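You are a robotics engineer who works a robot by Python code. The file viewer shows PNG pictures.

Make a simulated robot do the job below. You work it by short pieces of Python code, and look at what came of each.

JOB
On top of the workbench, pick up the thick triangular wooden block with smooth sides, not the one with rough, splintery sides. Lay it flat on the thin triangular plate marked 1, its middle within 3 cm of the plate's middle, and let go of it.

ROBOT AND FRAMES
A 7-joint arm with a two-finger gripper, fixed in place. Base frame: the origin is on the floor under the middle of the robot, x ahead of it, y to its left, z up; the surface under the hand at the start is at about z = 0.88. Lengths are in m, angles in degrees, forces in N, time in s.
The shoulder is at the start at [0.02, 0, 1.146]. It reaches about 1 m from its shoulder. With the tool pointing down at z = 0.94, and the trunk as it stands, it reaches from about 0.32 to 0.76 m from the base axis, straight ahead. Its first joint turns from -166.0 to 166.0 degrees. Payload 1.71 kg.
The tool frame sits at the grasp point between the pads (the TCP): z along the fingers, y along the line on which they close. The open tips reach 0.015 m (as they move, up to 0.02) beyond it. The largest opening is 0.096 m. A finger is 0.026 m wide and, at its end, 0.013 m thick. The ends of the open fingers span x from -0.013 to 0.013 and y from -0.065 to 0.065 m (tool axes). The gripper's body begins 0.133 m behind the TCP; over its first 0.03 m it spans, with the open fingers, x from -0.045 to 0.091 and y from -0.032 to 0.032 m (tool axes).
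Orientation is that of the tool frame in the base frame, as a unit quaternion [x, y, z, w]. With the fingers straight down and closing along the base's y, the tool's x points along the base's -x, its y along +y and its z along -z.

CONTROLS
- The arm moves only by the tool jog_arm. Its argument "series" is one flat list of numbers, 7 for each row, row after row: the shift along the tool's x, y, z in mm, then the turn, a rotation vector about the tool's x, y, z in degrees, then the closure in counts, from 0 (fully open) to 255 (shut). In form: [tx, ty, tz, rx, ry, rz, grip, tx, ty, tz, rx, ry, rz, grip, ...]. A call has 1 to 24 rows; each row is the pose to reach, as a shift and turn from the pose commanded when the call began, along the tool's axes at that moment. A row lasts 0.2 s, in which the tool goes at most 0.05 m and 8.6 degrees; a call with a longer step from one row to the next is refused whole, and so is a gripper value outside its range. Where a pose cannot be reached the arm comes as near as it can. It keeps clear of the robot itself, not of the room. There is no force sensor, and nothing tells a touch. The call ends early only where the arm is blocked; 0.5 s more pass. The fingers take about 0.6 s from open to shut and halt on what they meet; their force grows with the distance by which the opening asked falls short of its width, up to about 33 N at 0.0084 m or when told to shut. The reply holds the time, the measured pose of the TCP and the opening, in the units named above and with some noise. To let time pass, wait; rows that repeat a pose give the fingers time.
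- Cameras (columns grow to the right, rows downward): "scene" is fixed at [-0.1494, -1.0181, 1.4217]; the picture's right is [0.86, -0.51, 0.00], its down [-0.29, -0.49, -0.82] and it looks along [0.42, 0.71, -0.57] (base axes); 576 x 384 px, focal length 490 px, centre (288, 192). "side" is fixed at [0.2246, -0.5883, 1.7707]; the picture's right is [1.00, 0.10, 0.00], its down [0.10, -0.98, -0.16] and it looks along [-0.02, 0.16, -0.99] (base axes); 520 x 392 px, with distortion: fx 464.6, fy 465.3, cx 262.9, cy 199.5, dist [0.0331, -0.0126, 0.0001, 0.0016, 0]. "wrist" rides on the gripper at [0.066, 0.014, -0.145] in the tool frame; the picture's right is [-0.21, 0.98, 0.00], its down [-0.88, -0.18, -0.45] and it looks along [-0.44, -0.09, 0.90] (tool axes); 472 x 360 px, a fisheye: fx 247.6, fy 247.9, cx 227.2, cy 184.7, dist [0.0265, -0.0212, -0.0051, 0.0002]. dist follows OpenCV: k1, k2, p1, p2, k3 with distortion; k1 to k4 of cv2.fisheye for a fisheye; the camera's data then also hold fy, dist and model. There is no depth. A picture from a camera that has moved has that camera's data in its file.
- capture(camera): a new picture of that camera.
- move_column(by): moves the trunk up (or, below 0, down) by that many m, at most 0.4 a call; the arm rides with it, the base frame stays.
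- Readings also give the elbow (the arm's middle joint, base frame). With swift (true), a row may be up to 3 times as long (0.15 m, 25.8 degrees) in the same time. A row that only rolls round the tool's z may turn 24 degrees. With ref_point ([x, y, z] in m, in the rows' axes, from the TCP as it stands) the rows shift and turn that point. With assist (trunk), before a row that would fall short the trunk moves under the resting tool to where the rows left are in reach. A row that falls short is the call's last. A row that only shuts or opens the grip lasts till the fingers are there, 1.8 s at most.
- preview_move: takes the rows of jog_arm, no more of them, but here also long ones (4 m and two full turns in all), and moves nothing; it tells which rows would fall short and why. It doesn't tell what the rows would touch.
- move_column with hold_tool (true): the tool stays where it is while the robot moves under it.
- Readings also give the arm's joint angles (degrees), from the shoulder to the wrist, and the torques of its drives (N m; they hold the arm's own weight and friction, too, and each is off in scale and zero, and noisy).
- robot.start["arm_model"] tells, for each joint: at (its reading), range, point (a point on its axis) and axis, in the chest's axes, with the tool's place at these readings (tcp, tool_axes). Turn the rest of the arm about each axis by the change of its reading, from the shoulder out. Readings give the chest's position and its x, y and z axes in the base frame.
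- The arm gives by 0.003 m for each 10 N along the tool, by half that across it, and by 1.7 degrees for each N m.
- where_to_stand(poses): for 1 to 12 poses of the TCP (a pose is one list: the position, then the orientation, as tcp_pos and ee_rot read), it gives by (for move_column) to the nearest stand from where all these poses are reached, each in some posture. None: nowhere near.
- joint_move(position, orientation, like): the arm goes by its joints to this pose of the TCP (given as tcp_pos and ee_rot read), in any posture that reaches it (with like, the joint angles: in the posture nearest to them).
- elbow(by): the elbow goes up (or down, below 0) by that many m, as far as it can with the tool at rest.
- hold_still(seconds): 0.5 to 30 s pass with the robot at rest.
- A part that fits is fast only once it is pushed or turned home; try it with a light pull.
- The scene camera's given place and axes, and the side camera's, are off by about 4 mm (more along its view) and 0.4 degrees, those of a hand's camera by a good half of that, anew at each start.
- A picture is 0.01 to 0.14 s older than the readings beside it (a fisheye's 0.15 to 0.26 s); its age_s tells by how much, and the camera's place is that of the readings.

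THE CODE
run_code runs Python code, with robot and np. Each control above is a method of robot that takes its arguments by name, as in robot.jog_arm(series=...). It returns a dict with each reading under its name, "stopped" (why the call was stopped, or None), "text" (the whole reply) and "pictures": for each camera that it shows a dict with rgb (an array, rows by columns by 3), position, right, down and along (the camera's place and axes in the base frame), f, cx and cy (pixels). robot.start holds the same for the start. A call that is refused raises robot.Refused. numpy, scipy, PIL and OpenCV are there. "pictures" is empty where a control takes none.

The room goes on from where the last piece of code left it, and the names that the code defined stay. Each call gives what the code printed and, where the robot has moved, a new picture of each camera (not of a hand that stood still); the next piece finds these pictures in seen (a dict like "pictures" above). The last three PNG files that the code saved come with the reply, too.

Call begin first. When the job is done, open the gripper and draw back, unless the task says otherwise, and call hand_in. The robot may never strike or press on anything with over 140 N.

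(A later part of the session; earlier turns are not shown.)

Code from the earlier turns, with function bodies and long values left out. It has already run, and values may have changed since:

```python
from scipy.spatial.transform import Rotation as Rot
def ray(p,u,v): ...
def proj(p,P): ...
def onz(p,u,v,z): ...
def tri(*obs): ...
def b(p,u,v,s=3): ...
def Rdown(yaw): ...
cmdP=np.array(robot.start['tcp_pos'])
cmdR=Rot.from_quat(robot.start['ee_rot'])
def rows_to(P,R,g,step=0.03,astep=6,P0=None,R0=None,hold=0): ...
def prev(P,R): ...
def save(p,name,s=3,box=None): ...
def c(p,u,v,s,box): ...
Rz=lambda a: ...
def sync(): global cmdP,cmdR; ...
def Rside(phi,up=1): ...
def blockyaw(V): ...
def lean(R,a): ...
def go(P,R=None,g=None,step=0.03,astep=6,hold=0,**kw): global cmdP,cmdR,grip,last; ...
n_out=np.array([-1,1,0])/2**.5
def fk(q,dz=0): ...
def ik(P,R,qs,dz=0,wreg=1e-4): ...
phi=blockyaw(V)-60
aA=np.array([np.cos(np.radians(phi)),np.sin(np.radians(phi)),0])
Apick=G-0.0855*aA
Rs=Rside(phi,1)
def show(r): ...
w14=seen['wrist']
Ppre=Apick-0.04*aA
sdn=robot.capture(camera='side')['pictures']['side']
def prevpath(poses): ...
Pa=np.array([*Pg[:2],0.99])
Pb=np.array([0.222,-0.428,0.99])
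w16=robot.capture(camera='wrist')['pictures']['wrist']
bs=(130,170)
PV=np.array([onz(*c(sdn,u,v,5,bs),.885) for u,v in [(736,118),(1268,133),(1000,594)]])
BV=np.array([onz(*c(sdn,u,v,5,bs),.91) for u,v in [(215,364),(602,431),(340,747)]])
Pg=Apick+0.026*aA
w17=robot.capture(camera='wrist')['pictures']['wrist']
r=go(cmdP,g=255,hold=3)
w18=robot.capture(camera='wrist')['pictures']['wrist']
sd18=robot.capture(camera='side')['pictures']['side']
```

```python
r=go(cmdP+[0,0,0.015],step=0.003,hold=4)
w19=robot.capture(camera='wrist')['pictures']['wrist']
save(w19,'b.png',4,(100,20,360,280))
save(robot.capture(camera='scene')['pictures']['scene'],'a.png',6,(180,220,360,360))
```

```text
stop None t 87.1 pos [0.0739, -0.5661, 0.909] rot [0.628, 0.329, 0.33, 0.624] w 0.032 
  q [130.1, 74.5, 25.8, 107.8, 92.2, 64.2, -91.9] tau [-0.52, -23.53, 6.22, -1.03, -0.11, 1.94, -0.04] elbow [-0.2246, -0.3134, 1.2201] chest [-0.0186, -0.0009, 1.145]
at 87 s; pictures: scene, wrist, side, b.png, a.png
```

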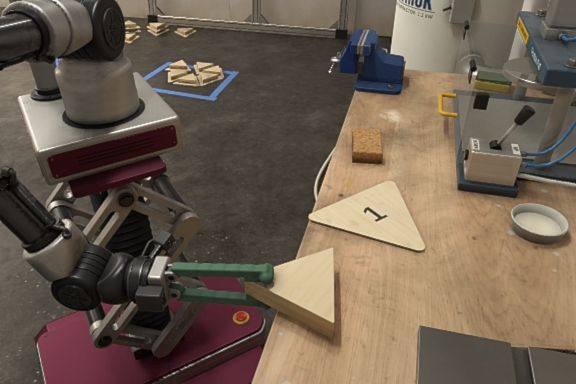

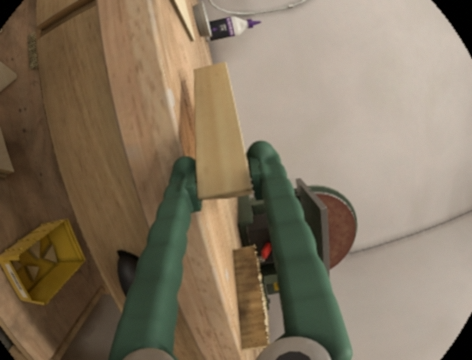

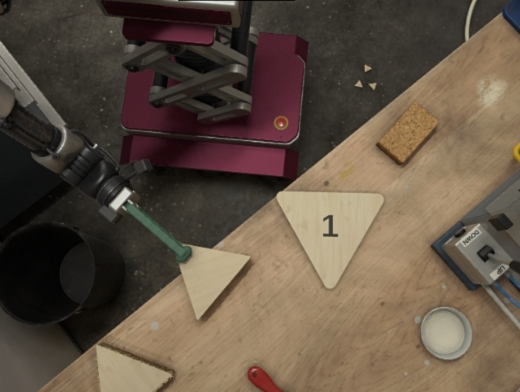

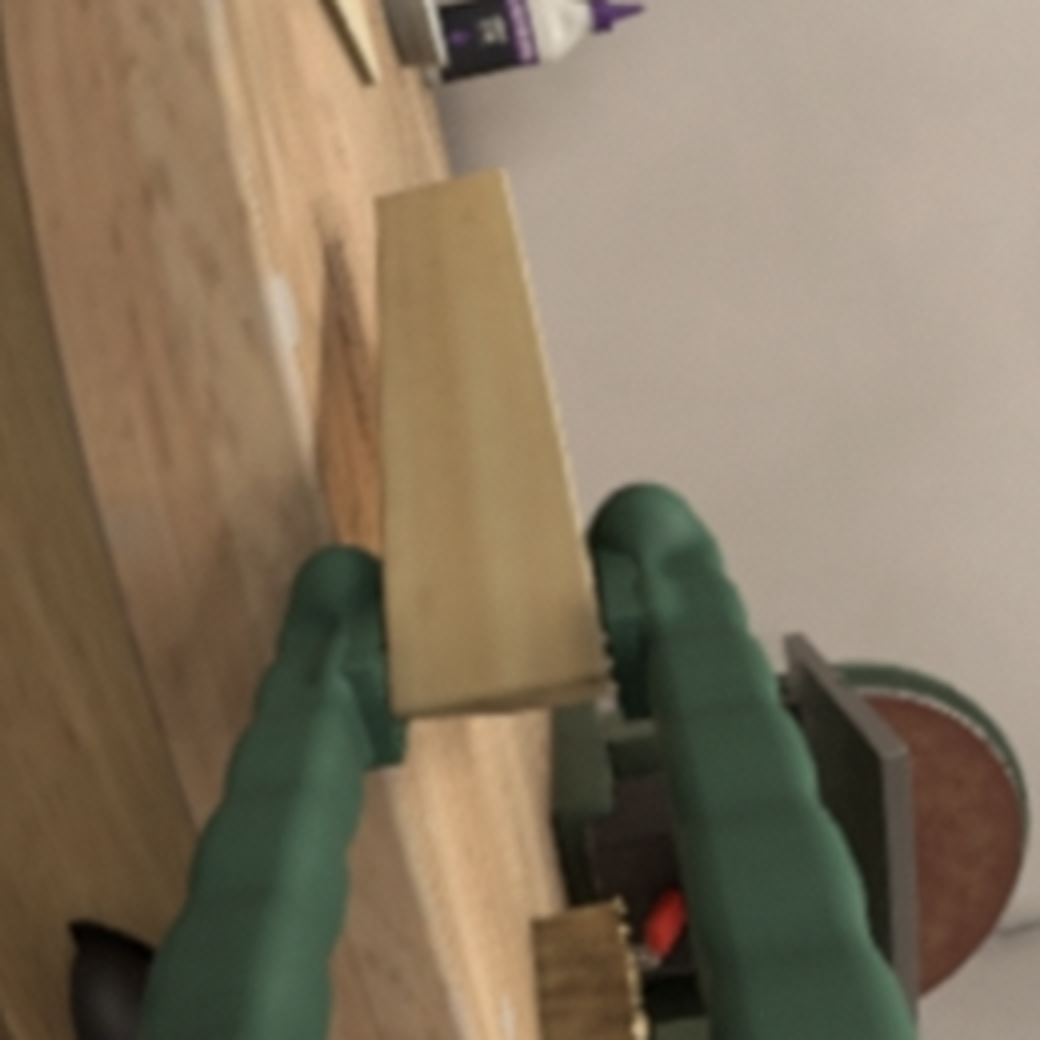

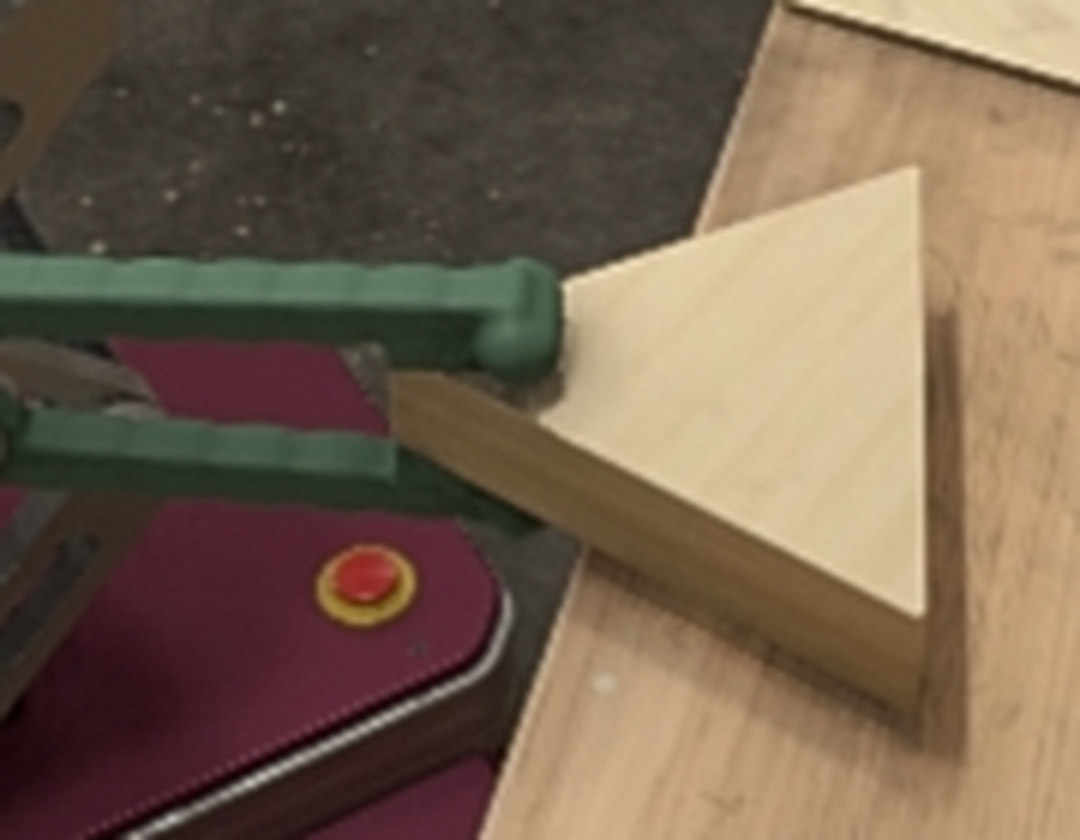

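```python
r=go([cmdP[0],cmdP[1],0.965],step=0.006)
aP=np.array([np.cos(np.radians(-26)),np.sin(np.radians(-26)),0])
tipP=np.array([0.2378,-0.4332,0])
Pl=tipP-0.026*aP
Pa=cmdP.copy();Pb=np.array([Pl[0],Pl[1],0.965])
for s in (0.5,1):
    r=go(Pa+(Pb-Pa)*s,Rside(phi+(-26.5-phi)*s),step=0.008,hold=1)
r=go([Pl[0],Pl[1],0.925],step=0.006,hold=3)
w20=robot.capture(camera='wrist')['pictures']['wrist']
save(w20,'b.png',4,(100,20,360,280))
sd20=robot.capture(camera='side')['pictures']['side']
save(sd20,'a.png',7,(230,140,400,300))
```

```text
stop None t 89.5 pos [0.0735, -0.5657, 0.9671] rot [0.627, 0.329, 0.33, 0.623] w 0.032 
  q [131.6, 67.1, 28.1, 112.7, 93.7, 63.1, -89.4] tau [-1.08, -21.83, 5.54, -1.67, 0.04, 2.05, 0.05] elbow [-0.2215, -0.3005, 1.2722] chest [-0.019, 0.0001, 1.1467]
stop None t 92.6 pos [0.1453, -0.4949, 0.9672] rot [0.615, 0.35, 0.351, 0.614] w 0.032 
  q [129.3, 67.6, 30.0, 125.3, 99.4, 62.8, -103.4] tau [-1.26, -20.95, 6.69, 0.52, -0.32, 1.73, 0.04] elbow [-0.2091, -0.3106, 1.2675] chest [-0.0189, -0.0006, 1.1451]
stop None t 95.6 pos [0.2151, -0.4235, 0.9651] rot [0.603, 0.37, 0.37, 0.602] w 0.032 
  q [124.6, 70.3, 31.7, 135.8, 106.9, 63.9, -118.3] tau [-1.05, -19.05, 6.44, 1.87, -0.86, 1.73, 0.05] elbow [-0.1888, -0.3312, 1.2471] chest [-0.0191, -0.0005, 1.1423]
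stop None t 97.7 pos [0.2138, -0.4221, 0.9246] rot [0.603, 0.371, 0.369, 0.602] w 0.032 
  q [123.9, 76.1, 29.2, 132.0, 104.3, 64.4, -120.0] tau [-0.81, -19.22, 6.16, 2.27, -0.83, 1.66, 0.0] elbow [-0.1858, -0.3418, 1.2096] chest [-0.0192, -0.0006, 1.1422]
at 98 s; pictures: scene, wrist, side, b.png, a.png
```

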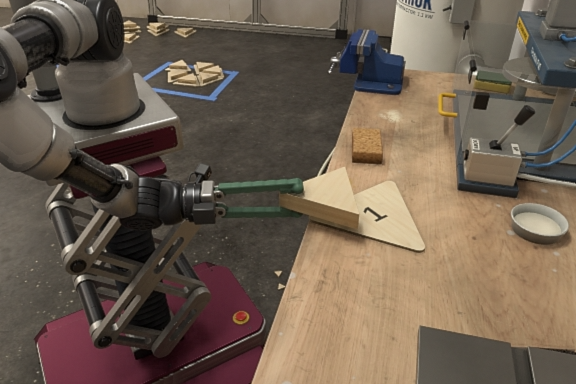

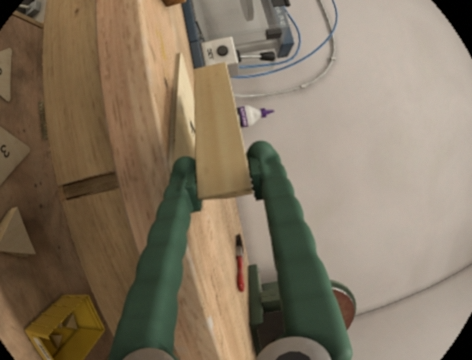

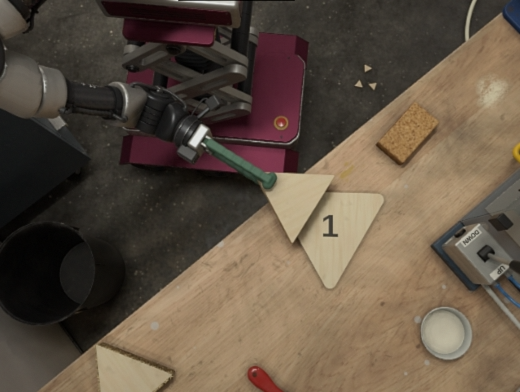

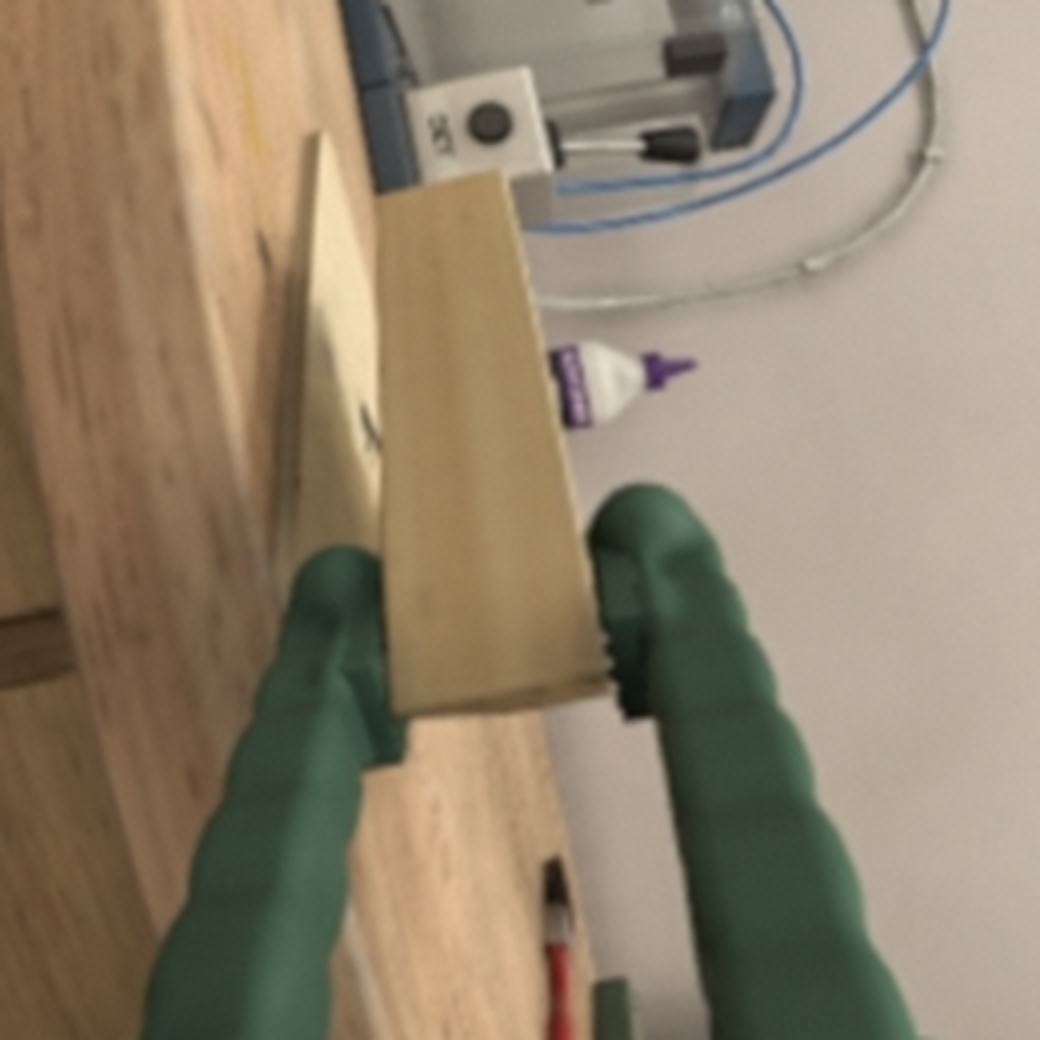

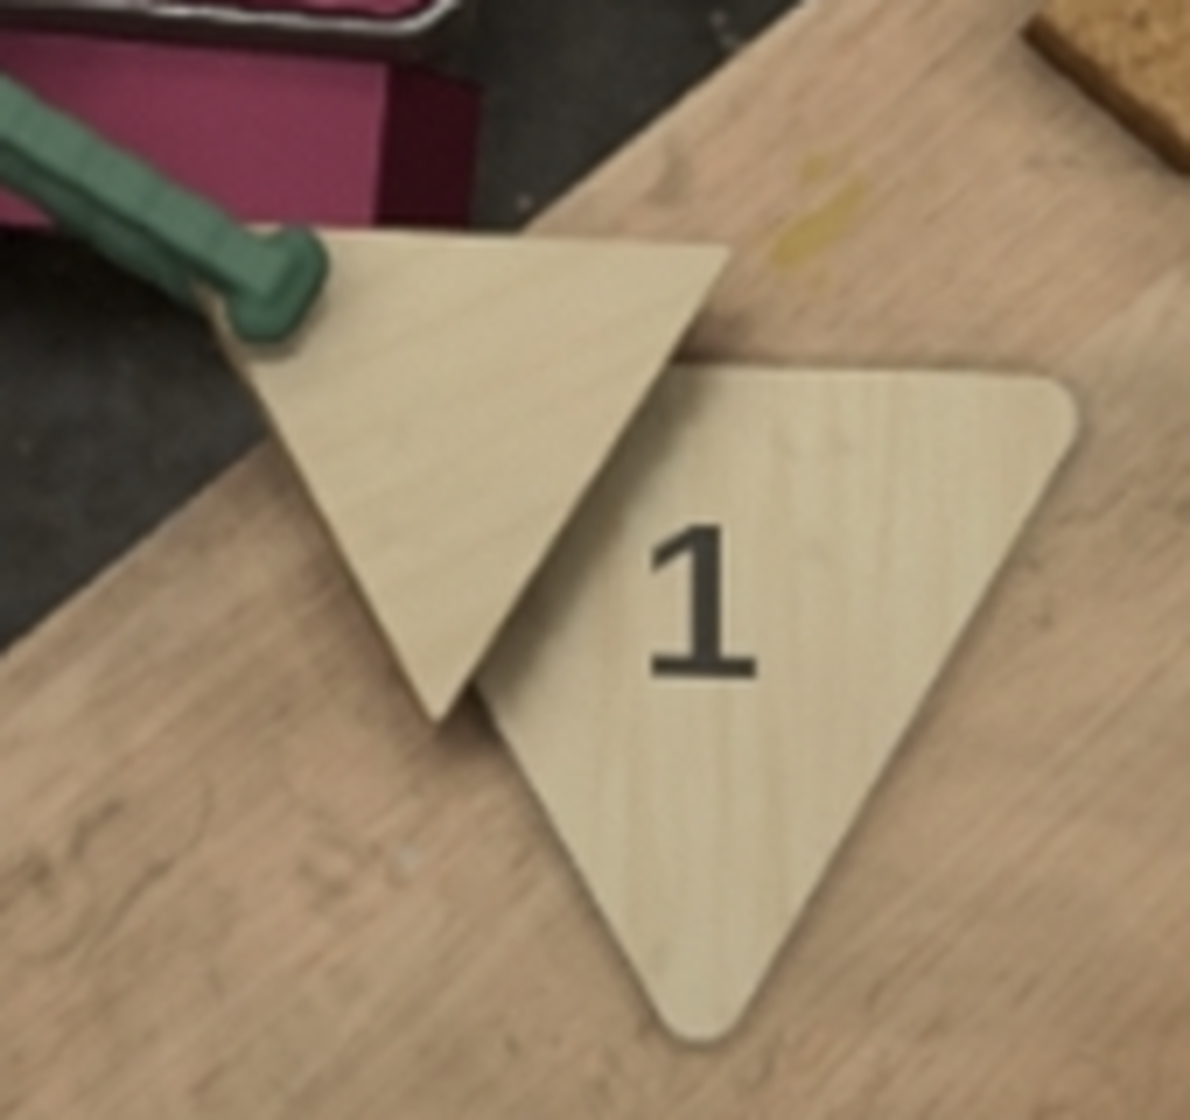

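```python
bs=(230,140)
Bv=onz(*c(sd20,731,245,7,bs),.9395);Cv=onz(*c(sd20,436,724,7,bs),.9395)
Av=Bv+Rz(-60).apply(Cv-Bv);Gv=(Av+Bv+Cv)/3
pP=np.array([-aP[1],aP[0],0])
tipS=PV[0]
print(Av,Bv,Cv,Gv,np.linalg.norm(Bv-Cv))
print('G rel tip (along, across)',(Gv-tipS)@aP,(Gv-tipS)@pP)
ft=onz(*c(sd20,311,308,7,bs),.947);print('finger tip',ft,(ft-tipS)@aP,(ft-tipS)@pP, ft@n_out)
```

```text
[ 0.1898 -0.4074  0.9395] [ 0.3364 -0.3985  0.9395] [ 0.2708 -0.5299  0.9395] [ 0.2657 -0.4453  0.9395] 0.1469021322202917
G rel tip (along, across) 0.03142135440503059 0.002074163759539581
finger tip [ 0.229  -0.4272  0.947 ] -0.00944895226966812 0.0022844640754553346 -0.4639970007486996
at 98 s; pictures: none, as the robot has not moved
```

```python
p=cmdP+0.002*aP-0.001*pP
r=go([p[0],p[1],0.907],step=0.004,hold=2)
save(robot.capture(camera='wrist')['pictures']['wrist'],'a.png',5,(130,30,290,230))
r=go([p[0],p[1],0.9005],step=0.002,hold=3)
save(robot.capture(camera='wrist')['pictures']['wrist'],'b.png',5,(130,30,290,230))
save(robot.capture(camera='scene')['pictures']['scene'],'c.png',6,(250,160,440,270))
```

```text
stop None t 99.2 pos [0.2151, -0.4247, 0.9073] rot [0.603, 0.371, 0.369, 0.602] w 0.032 
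  q [123.4, 78.4, 28.7, 129.8, 103.5, 64.3, -120.1] tau [-1.24, -20.06, 5.97, 2.53, -0.78, 1.6, -0.05] elbow [-0.186, -0.3442, 1.1897] chest [-0.0188, -0.0001, 1.1419]
stop None t 100.7 pos [0.2156, -0.4262, 0.9023] rot [0.603, 0.37, 0.37, 0.602] w 0.032 
  q [123.3, 79.2, 28.3, 129.2, 103.2, 64.4, -120.1] tau [-1.36, -20.16, 6.02, 2.26, -0.77, 1.59, 0.03] elbow [-0.1855, -0.3434, 1.185] chest [-0.0187, -0.0001, 1.1419]
at 101 s; pictures: scene, wrist, side, a.png, b.png, c.png
```

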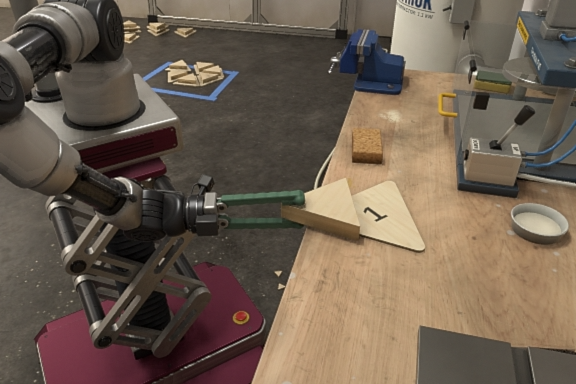

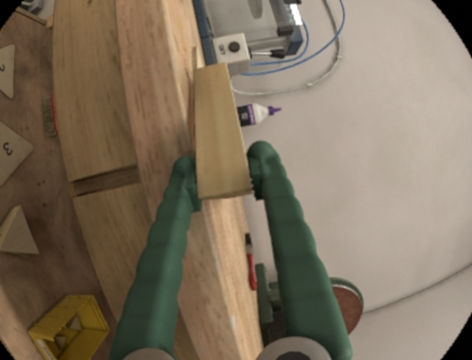

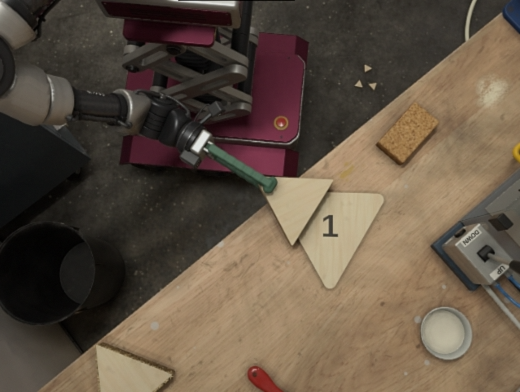

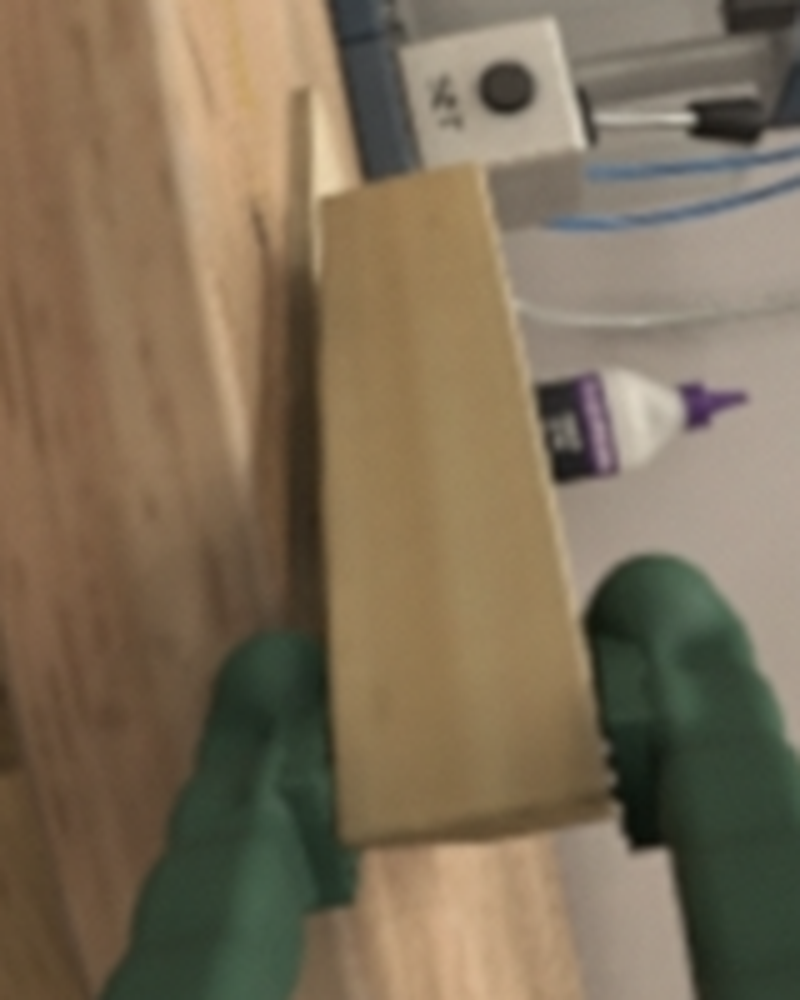

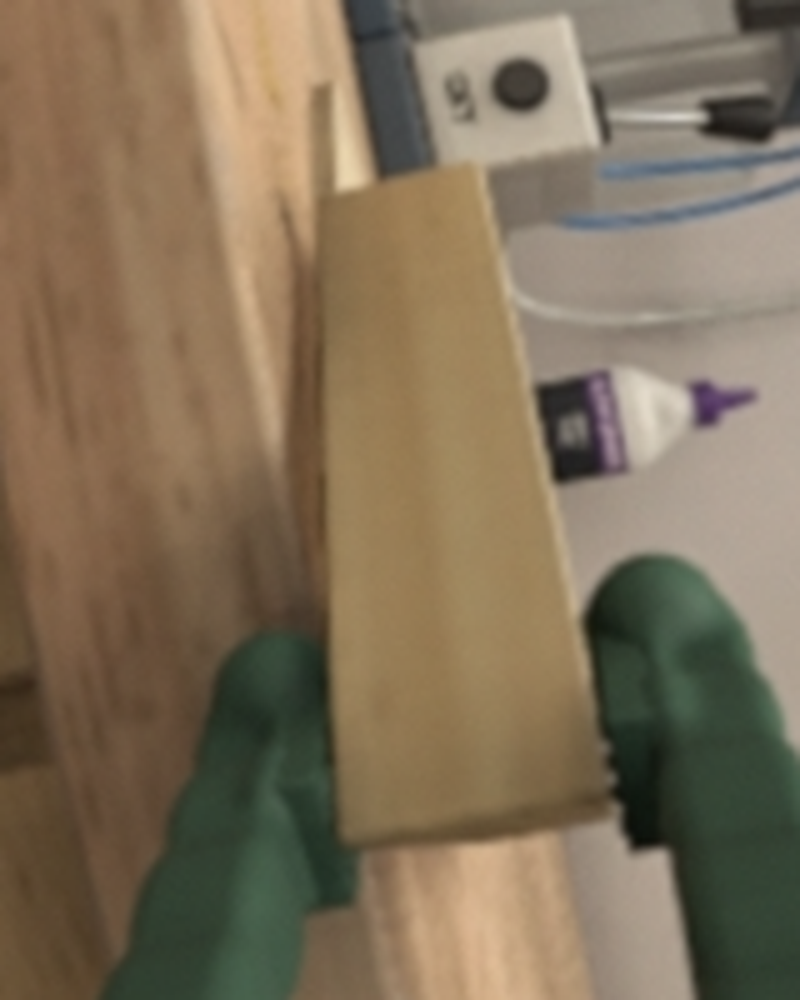

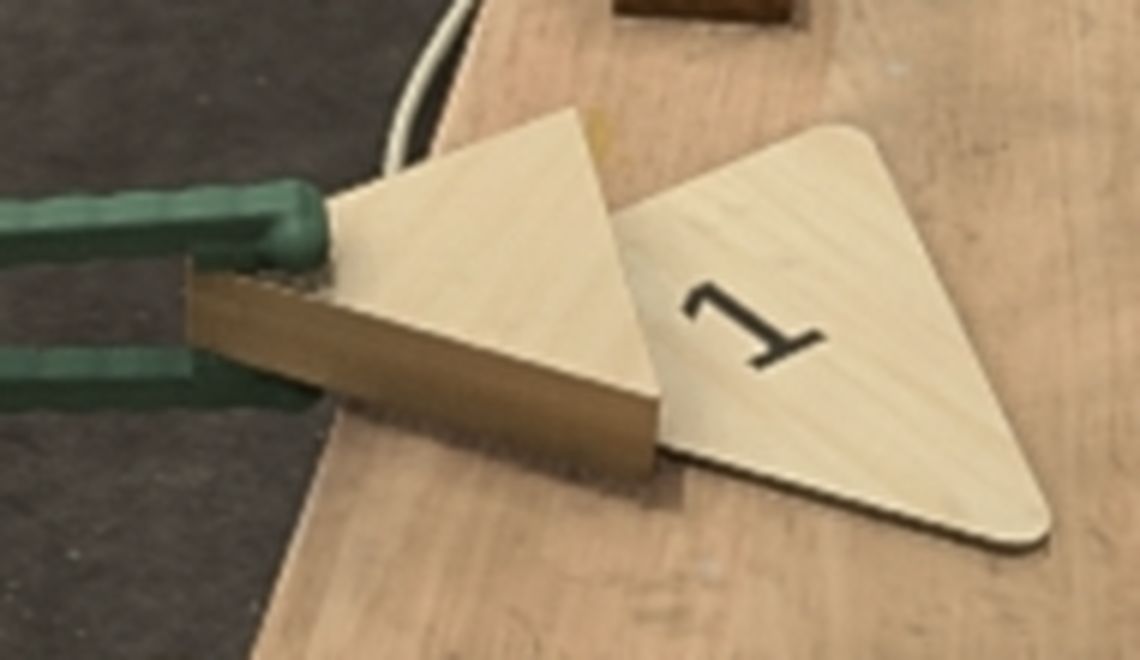

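```python
r=go(cmdP+[0,0,-0.0015],step=0.002,hold=3)
if r['joint torques'][5]>1.4:
    r=go(cmdP+[0,0,-0.001],step=0.002,hold=3)
save(robot.capture(camera='wrist')['pictures']['wrist'],'b.png',5,(130,30,290,230))
```

```text
stop None t 101.6 pos [0.2155, -0.4263, 0.902] rot [0.601, 0.369, 0.372, 0.603] w 0.032 
  q [123.3, 79.4, 28.2, 128.9, 102.8, 64.6, -120.0] tau [-0.55, -18.81, 3.69, 1.57, -0.13, 0.61, -0.06] elbow [-0.1874, -0.3436, 1.18] chest [-0.0188, 0.0001, 1.1419]
at 102 s; pictures: scene, wrist, side, b.png
```

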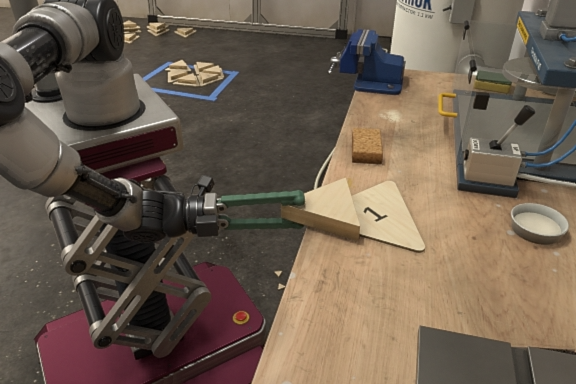

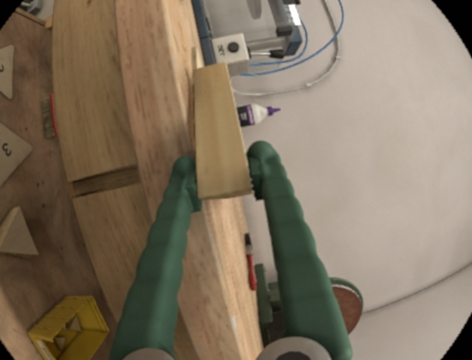

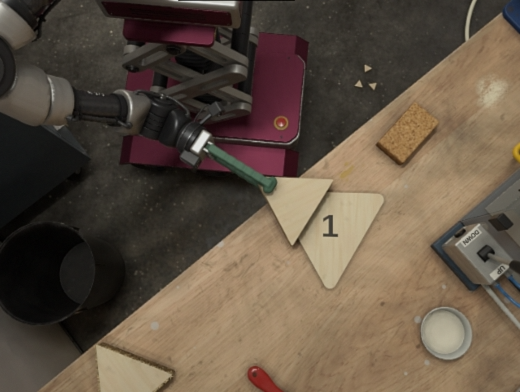

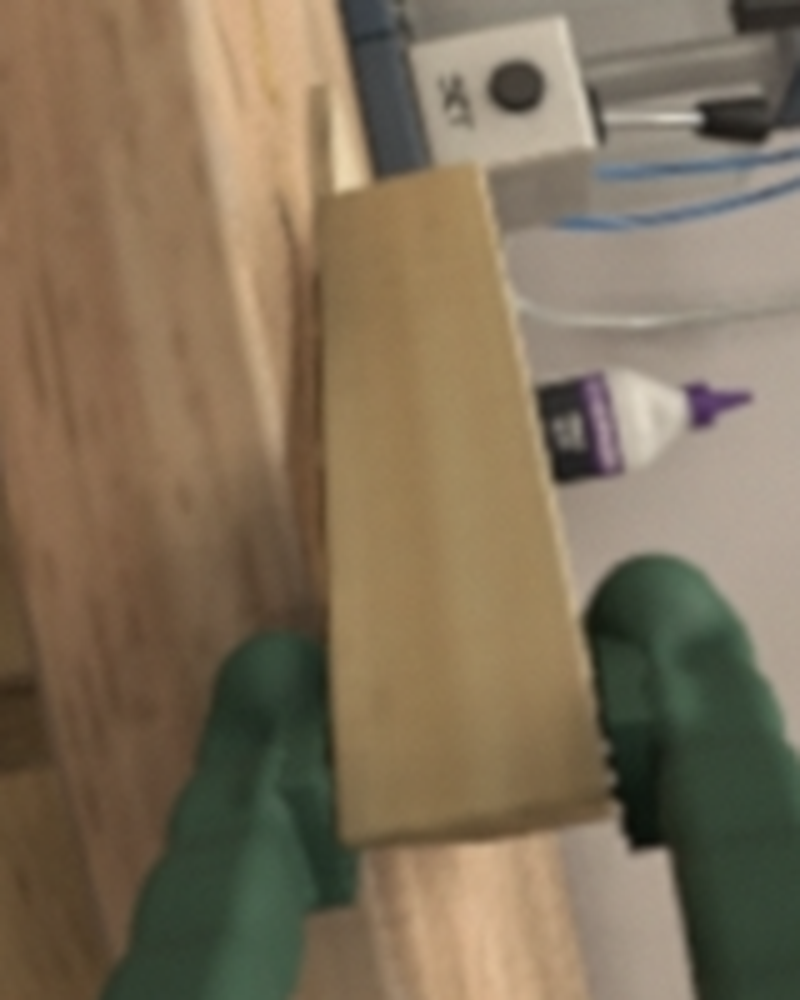

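```python
r=go(cmdP+[0,0,0.0008],step=0.002,hold=1)
r=go(cmdP,g=176,hold=2)
r=go(cmdP,g=155,hold=3)
save(robot.capture(camera='wrist')['pictures']['wrist'],'a.png',5,(130,30,290,230))
r=go(cmdP,g=115,hold=3)
save(robot.capture(camera='wrist')['pictures']['wrist'],'b.png',5,(130,30,290,230))
```

```text
stop None t 102.1 pos [0.2154, -0.4263, 0.902] rot [0.601, 0.369, 0.372, 0.604] w 0.032 
  q [123.3, 79.4, 28.2, 128.9, 102.8, 64.6, -120.0] tau [-0.81, -18.93, 3.89, 1.86, -0.12, 0.73, -0.02] elbow [-0.1874, -0.3436, 1.18] chest [-0.0188, 0.0001, 1.1419]
stop None t 102.9 pos [0.2154, -0.4262, 0.9019] rot [0.6, 0.369, 0.373, 0.605] w 0.032 
  q [123.3, 79.6, 28.2, 128.8, 102.6, 64.7, -120.0] tau [-1.01, -18.35, 3.97, 1.84, -0.33, 0.35, 0.09] elbow [-0.1866, -0.3483, 1.1794] chest [-0.0189, 0.0, 1.1419]
stop None t 104.1 pos [0.2153, -0.4256, 0.9005] rot [0.602, 0.37, 0.372, 0.602] w 0.0378 
  q [123.3, 79.3, 28.1, 129.0, 102.9, 64.5, -120.0] tau [-0.87, -19.59, 5.45, 2.47, -0.52, 1.14, 0.01] elbow [-0.1843, -0.3455, 1.1824] chest [-0.0188, -0.0001, 1.1419]
stop None t 105.3 pos [0.2148, -0.4251, 0.9008] rot [0.601, 0.369, 0.373, 0.603] w 0.0523 
  q [123.2, 79.3, 28.2, 128.8, 102.9, 64.4, -119.8] tau [-0.72, -19.3, 5.02, 2.6, -0.61, 1.06, 0.07] elbow [-0.1843, -0.3455, 1.1824] chest [-0.0188, 0.0, 1.1419]
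at 105 s; pictures: scene, wrist, side, a.png, b.png
```

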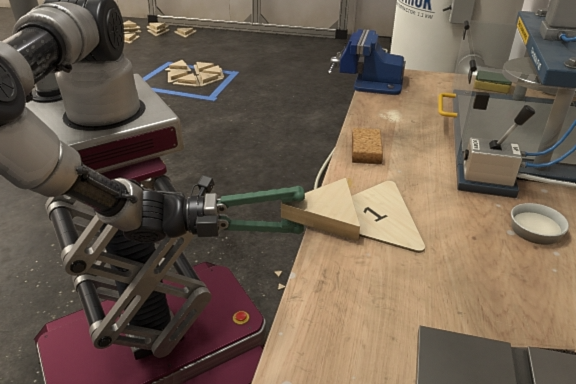

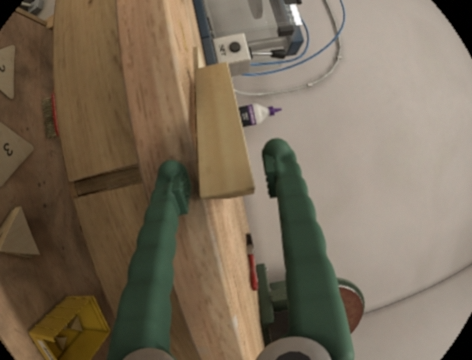

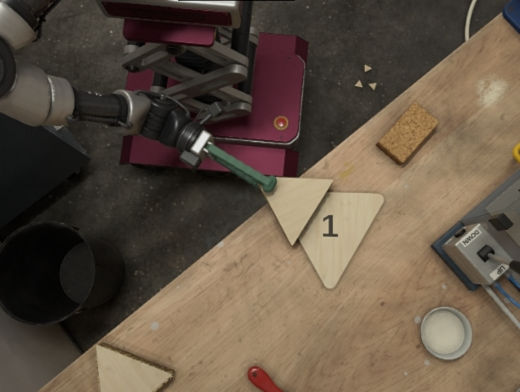

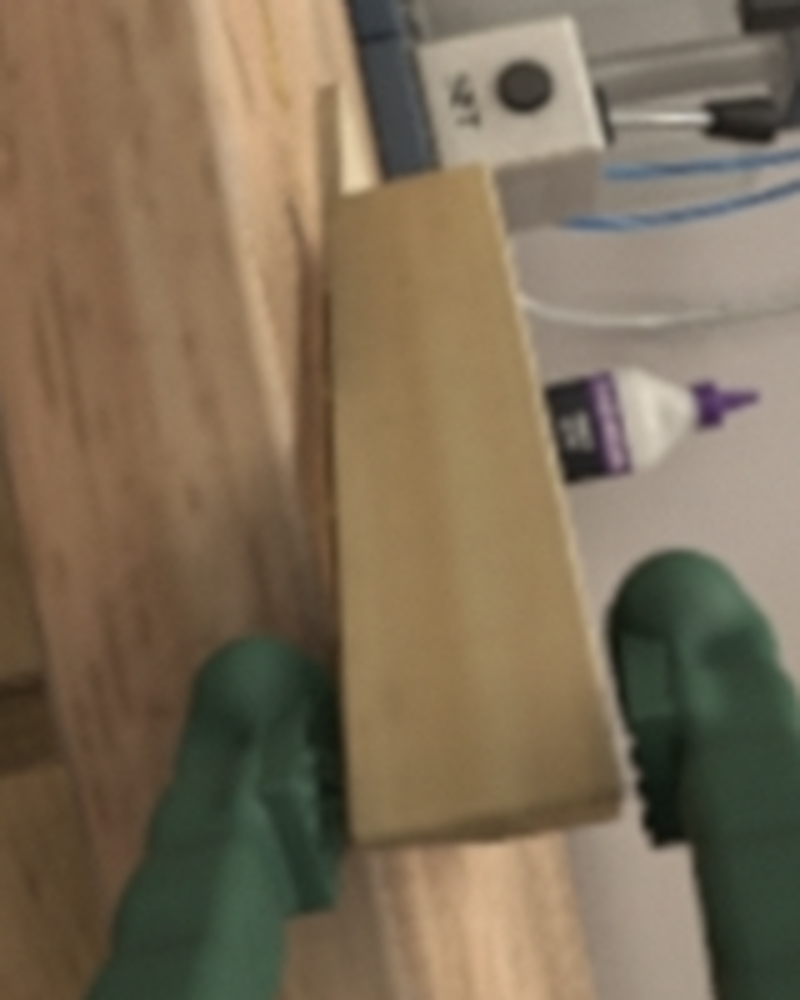

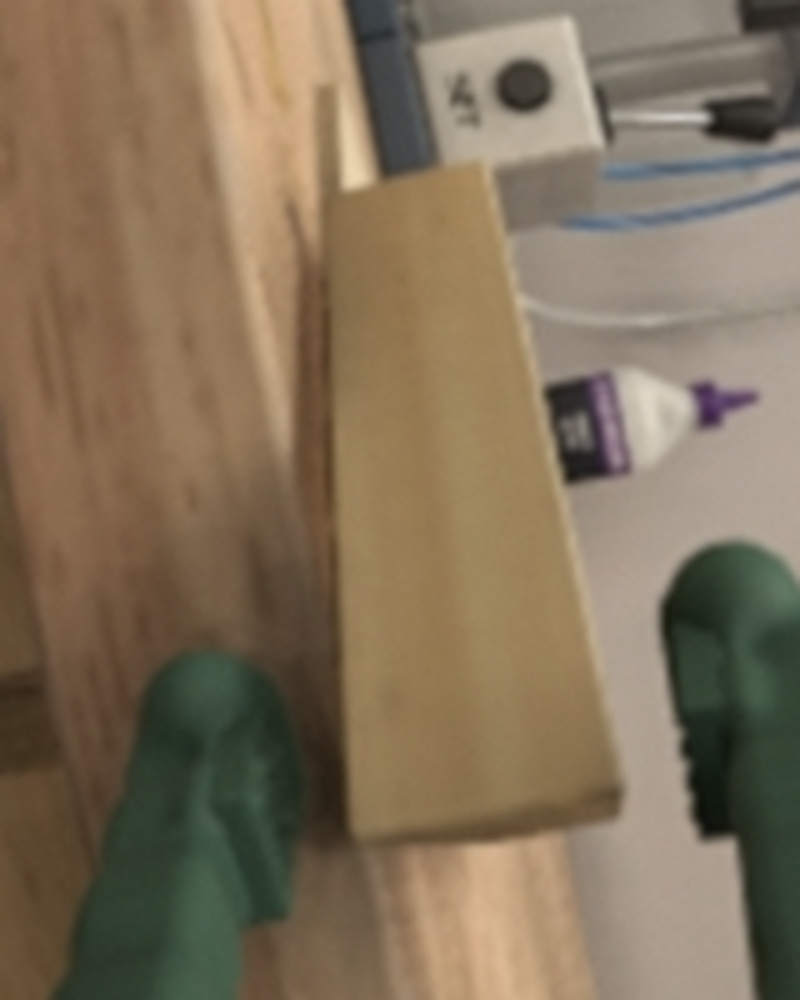

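```python
p=cmdP-0.06*aP
prev(p,cmdR)
r=go(p,step=0.008,hold=1)
r=go([p[0],p[1],1.0],step=0.015)
sd21=robot.capture(camera='side')['pictures']['side']
save(sd21,'a.png',7,(230,140,400,300))
Pt=np.array([0.205,-0.425,1.03])
sync()
prev(Pt,Rdown(-26))
Rm=lean(Rdown(-26),0)
prevpath([([0.19,-0.43,1.04],Rdown(-116)),(Pt,Rdown(-26))])
```

```text
every row is in reach
stop None t 107.3 pos [0.161, -0.3979, 0.9011] rot [0.602, 0.37, 0.372, 0.602] w 0.0523 
  q [129.4, 78.1, 22.7, 131.1, 94.0, 66.1, -117.9] tau [-1.24, -18.92, 4.61, 2.85, -0.54, 1.21, 0.01] elbow [-0.2213, -0.3176, 1.1917] chest [-0.0184, 0.0002, 1.1462]
stop None t 109.8 pos [0.1624, -0.3978, 1.0008] rot [0.602, 0.37, 0.372, 0.602] w 0.0523 
  q [131.1, 62.6, 28.3, 141.2, 99.1, 65.9, -112.8] tau [-0.94, -17.45, 3.9, 1.62, -0.37, 1.23, 0.0] elbow [-0.2107, -0.2947, 1.3009] chest [-0.0195, 0.0003, 1.1448]
every row is in reach
every row is in reach
at 110 s; pictures: scene, wrist, side, a.png
```

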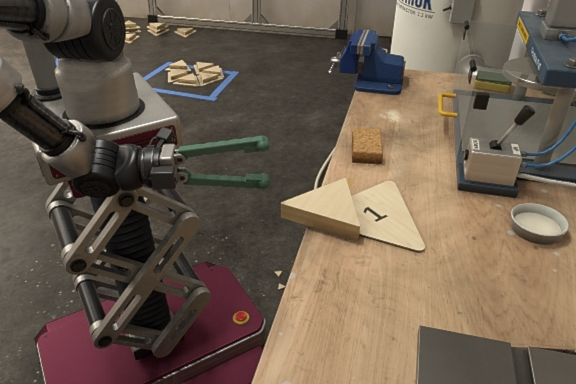

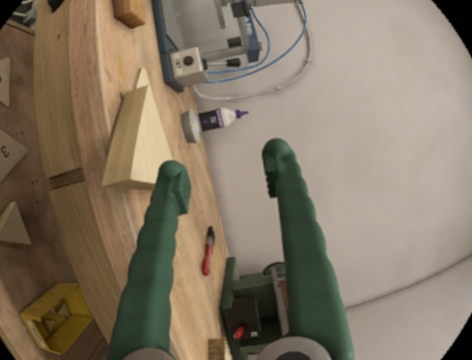

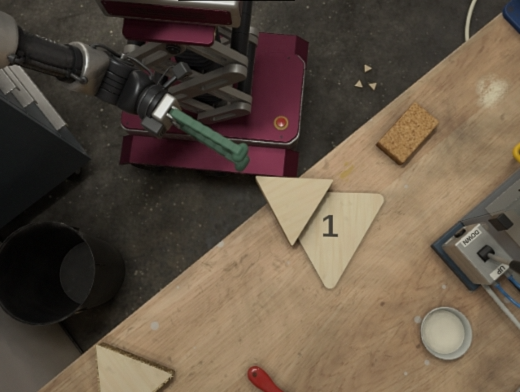

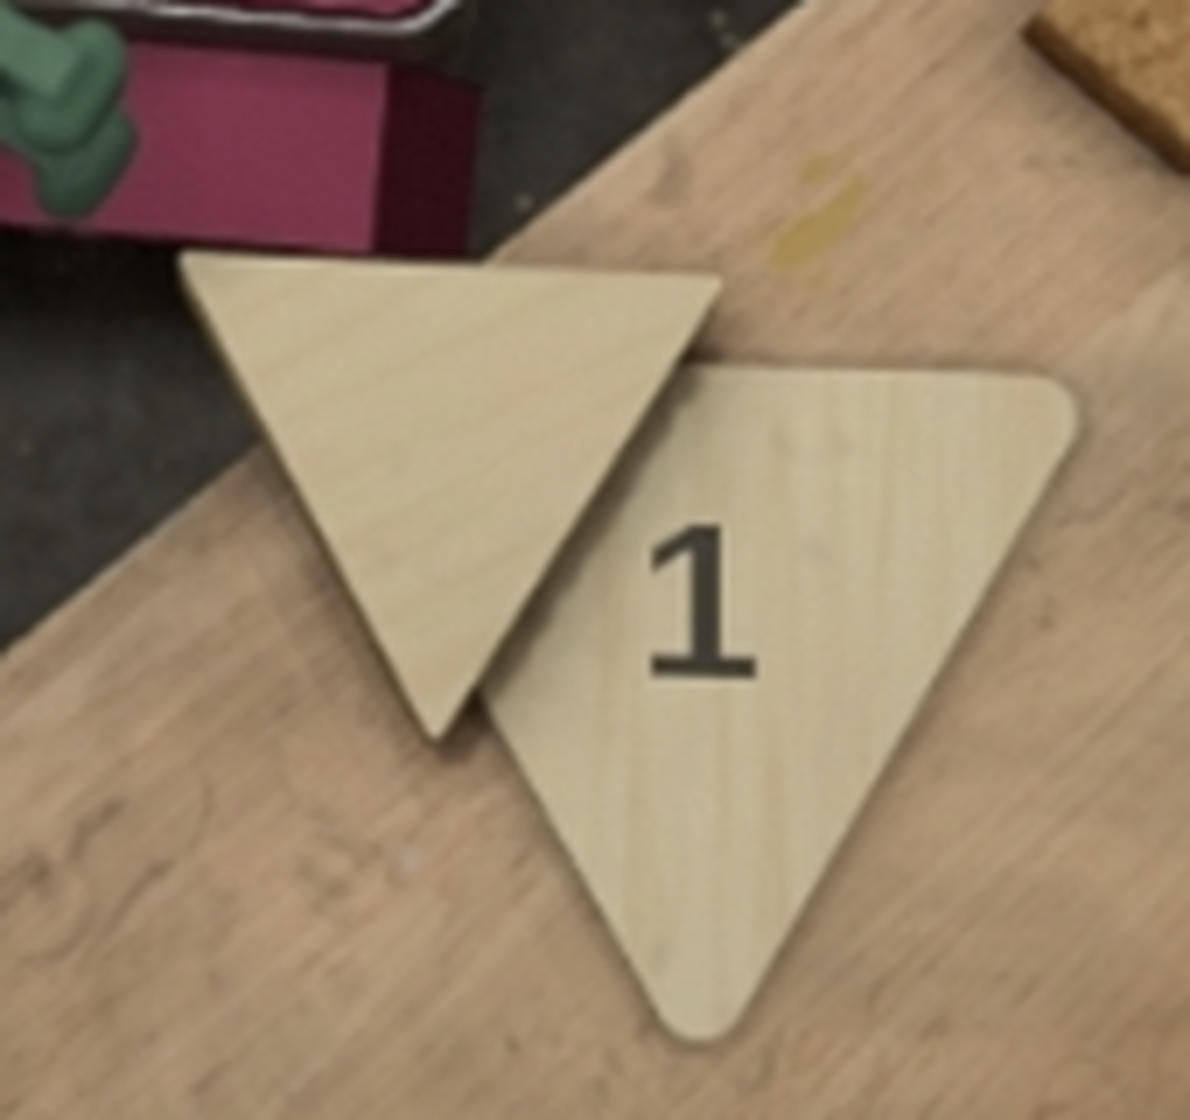

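```python
bs=(230,140)
V=np.array([onz(*c(sd21,u,v,7,bs),.917) for u,v in [(176,252),(724,279),(435,745)]]);G=V.mean(0);print(V,G,blockyaw(V))
print('G rel centre',(G-PV.mean(0))@aP,(G-PV.mean(0))@pP)
r=go([0.175,-0.42,1.04],cmdR,step=0.015)
r=go([0.19,-0.43,1.04],Rdown(-116),astep=4.5,hold=1)
r=go(Pt,Rdown(-26),astep=7,hold=2)
print(r['text'])
```

```text
[[ 0.1918 -0.4096  0.917 ]
 [ 0.3383 -0.4028  0.917 ]
 [ 0.2723 -0.5338  0.917 ]] [ 0.2674 -0.4487  0.917 ] 32.96158031737034
G rel centre -0.08388752397302993 -0.00017216301302127037
stop None t 111.1 pos [0.1765, -0.4216, 1.0392] rot [0.602, 0.372, 0.372, 0.601] w 0.0523 
  q [129.9, 56.0, 32.7, 140.6, 103.1, 64.8, -106.5] tau [-1.11, -17.27, 4.16, 0.11, -0.46, 1.41, 0.02] elbow [-0.1882, -0.2837, 1.3443] chest [-0.0195, 0.0003, 1.1444]
stop None t 115.9 pos [0.2007, -0.4306, 1.0383] rot [0.847, 0.531, -0.006, -0.004] w 0.0523 
  q [66.5, 22.2, -4.0, 111.4, 2.6, 46.3, 43.8] tau [0.53, -16.99, -1.92, -6.64, -0.07, -0.02, 0.1] elbow [0.0923, -0.1716, 1.5051] chest [0.0222, 0.0009, 1.1452]
time_s: 115.9
tcp_pos: [0.2007, -0.4306, 1.0383]
ee_rot: [0.847, 0.531, -0.006, -0.004]
gripper_width: 0.0523
joint angles: [66.5, 22.2, -4.0, 111.4, 2.6, 46.3, 43.8]
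joint torques: [0.53, -16.99, -1.92, -6.64, -0.07, -0.02, 0.1]
elbow: [0.0923, -0.1716, 1.5051]
joints allow a turn about the tool's z of: [180.0, -280.0]
trunk travel left (down, up): [-0.225, 0.161]
chest position: [0.0222, 0.0009, 1.1452]
chest axes: [[0.9998, -0.0001, -0.0194], [0.0001, 1.0, 0.0], [0.0194, 0.0, 0.9998]]
Traceback (most recent call last):
  File "code36", line 6, in <module>
    r=go([0.19,-0.43,1.04],Rdown(-116),astep=4.5,hold=1)
  File "code18", line 10, in go
    print(r['text']);sync();raise RuntimeError('move fell short')
                            ^^^^^^^^^^^^^^^^^^^^^^^^^^^^^^^^^^^^^
RuntimeError: move fell short
at 116 s; pictures: scene, wrist, side
```

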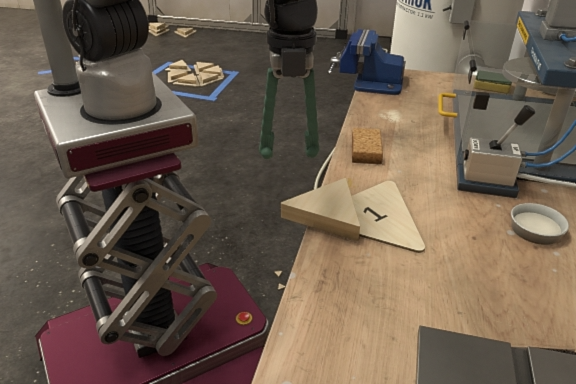

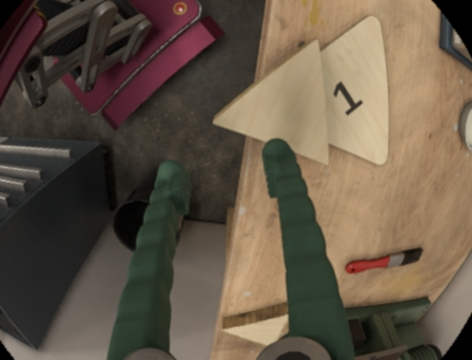

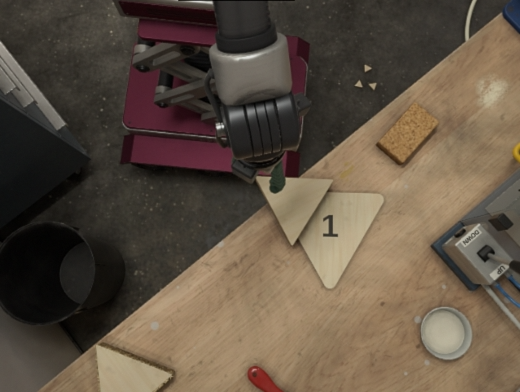

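```python
last=robot.hold_still(seconds=1.5);show(last);sync()
op=0.066;gP=int(round(255*(1-op/0.096)))
d=0.057-(0.0768-op)/2/np.tan(np.radians(30))
TP=G-(0.0855-d+0.012)*aP;print(TP)
r=go([TP[0],TP[1],1.03],Rdown(-26.5),g=gP,astep=7,hold=2)
sync()
r=go([TP[0],TP[1],0.955],Rdown(-26.5),step=0.012,hold=3)
w22=robot.capture(camera='wrist')['pictures']['wrist']
save(w22,'a.png',4,(60,60,400,360))
```

```text
stop None t 117.4 pos [0.1936, -0.4318, 1.0398] rot [0.848, 0.53, -0.002, -0.001] w 0.0523 
  q [67.3, 21.9, -4.0, 111.6, 3.0, 46.3, 42.8] tau [-0.33, -17.01, -0.78, -5.8, -0.06, -0.02, 0.1] elbow [0.0877, -0.1722, 1.5049] chest [0.0188, -0.0001, 1.1446]
[ 0.2226 -0.4269  0.917 ]
stop None t 121.2 pos [0.2184, -0.4267, 1.0308] rot [0.231, 0.973, -0.001, 0.0] w 0.0658 
  q [81.3, 24.0, 17.6, 111.4, -8.9, 45.4, -32.2] tau [-0.04, -16.79, 1.09, -5.93, 0.1, -0.04, 0.0] elbow [0.0589, -0.1938, 1.4996] chest [0.0191, 0.0001, 1.144]
stop None t 123.3 pos [0.2236, -0.4241, 0.9544] rot [0.225, 0.974, 0.0, -0.002] w 0.0658 
  q [78.2, 31.8, 14.9, 114.5, -12.5, 35.0, -29.0] tau [-0.05, -19.31, 0.98, -5.58, 0.05, 0.0, 0.01] elbow [0.0797, -0.2353, 1.4668] chest [0.0191, 0.0, 1.144]
at 123 s; pictures: scene, wrist, side, a.png
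```

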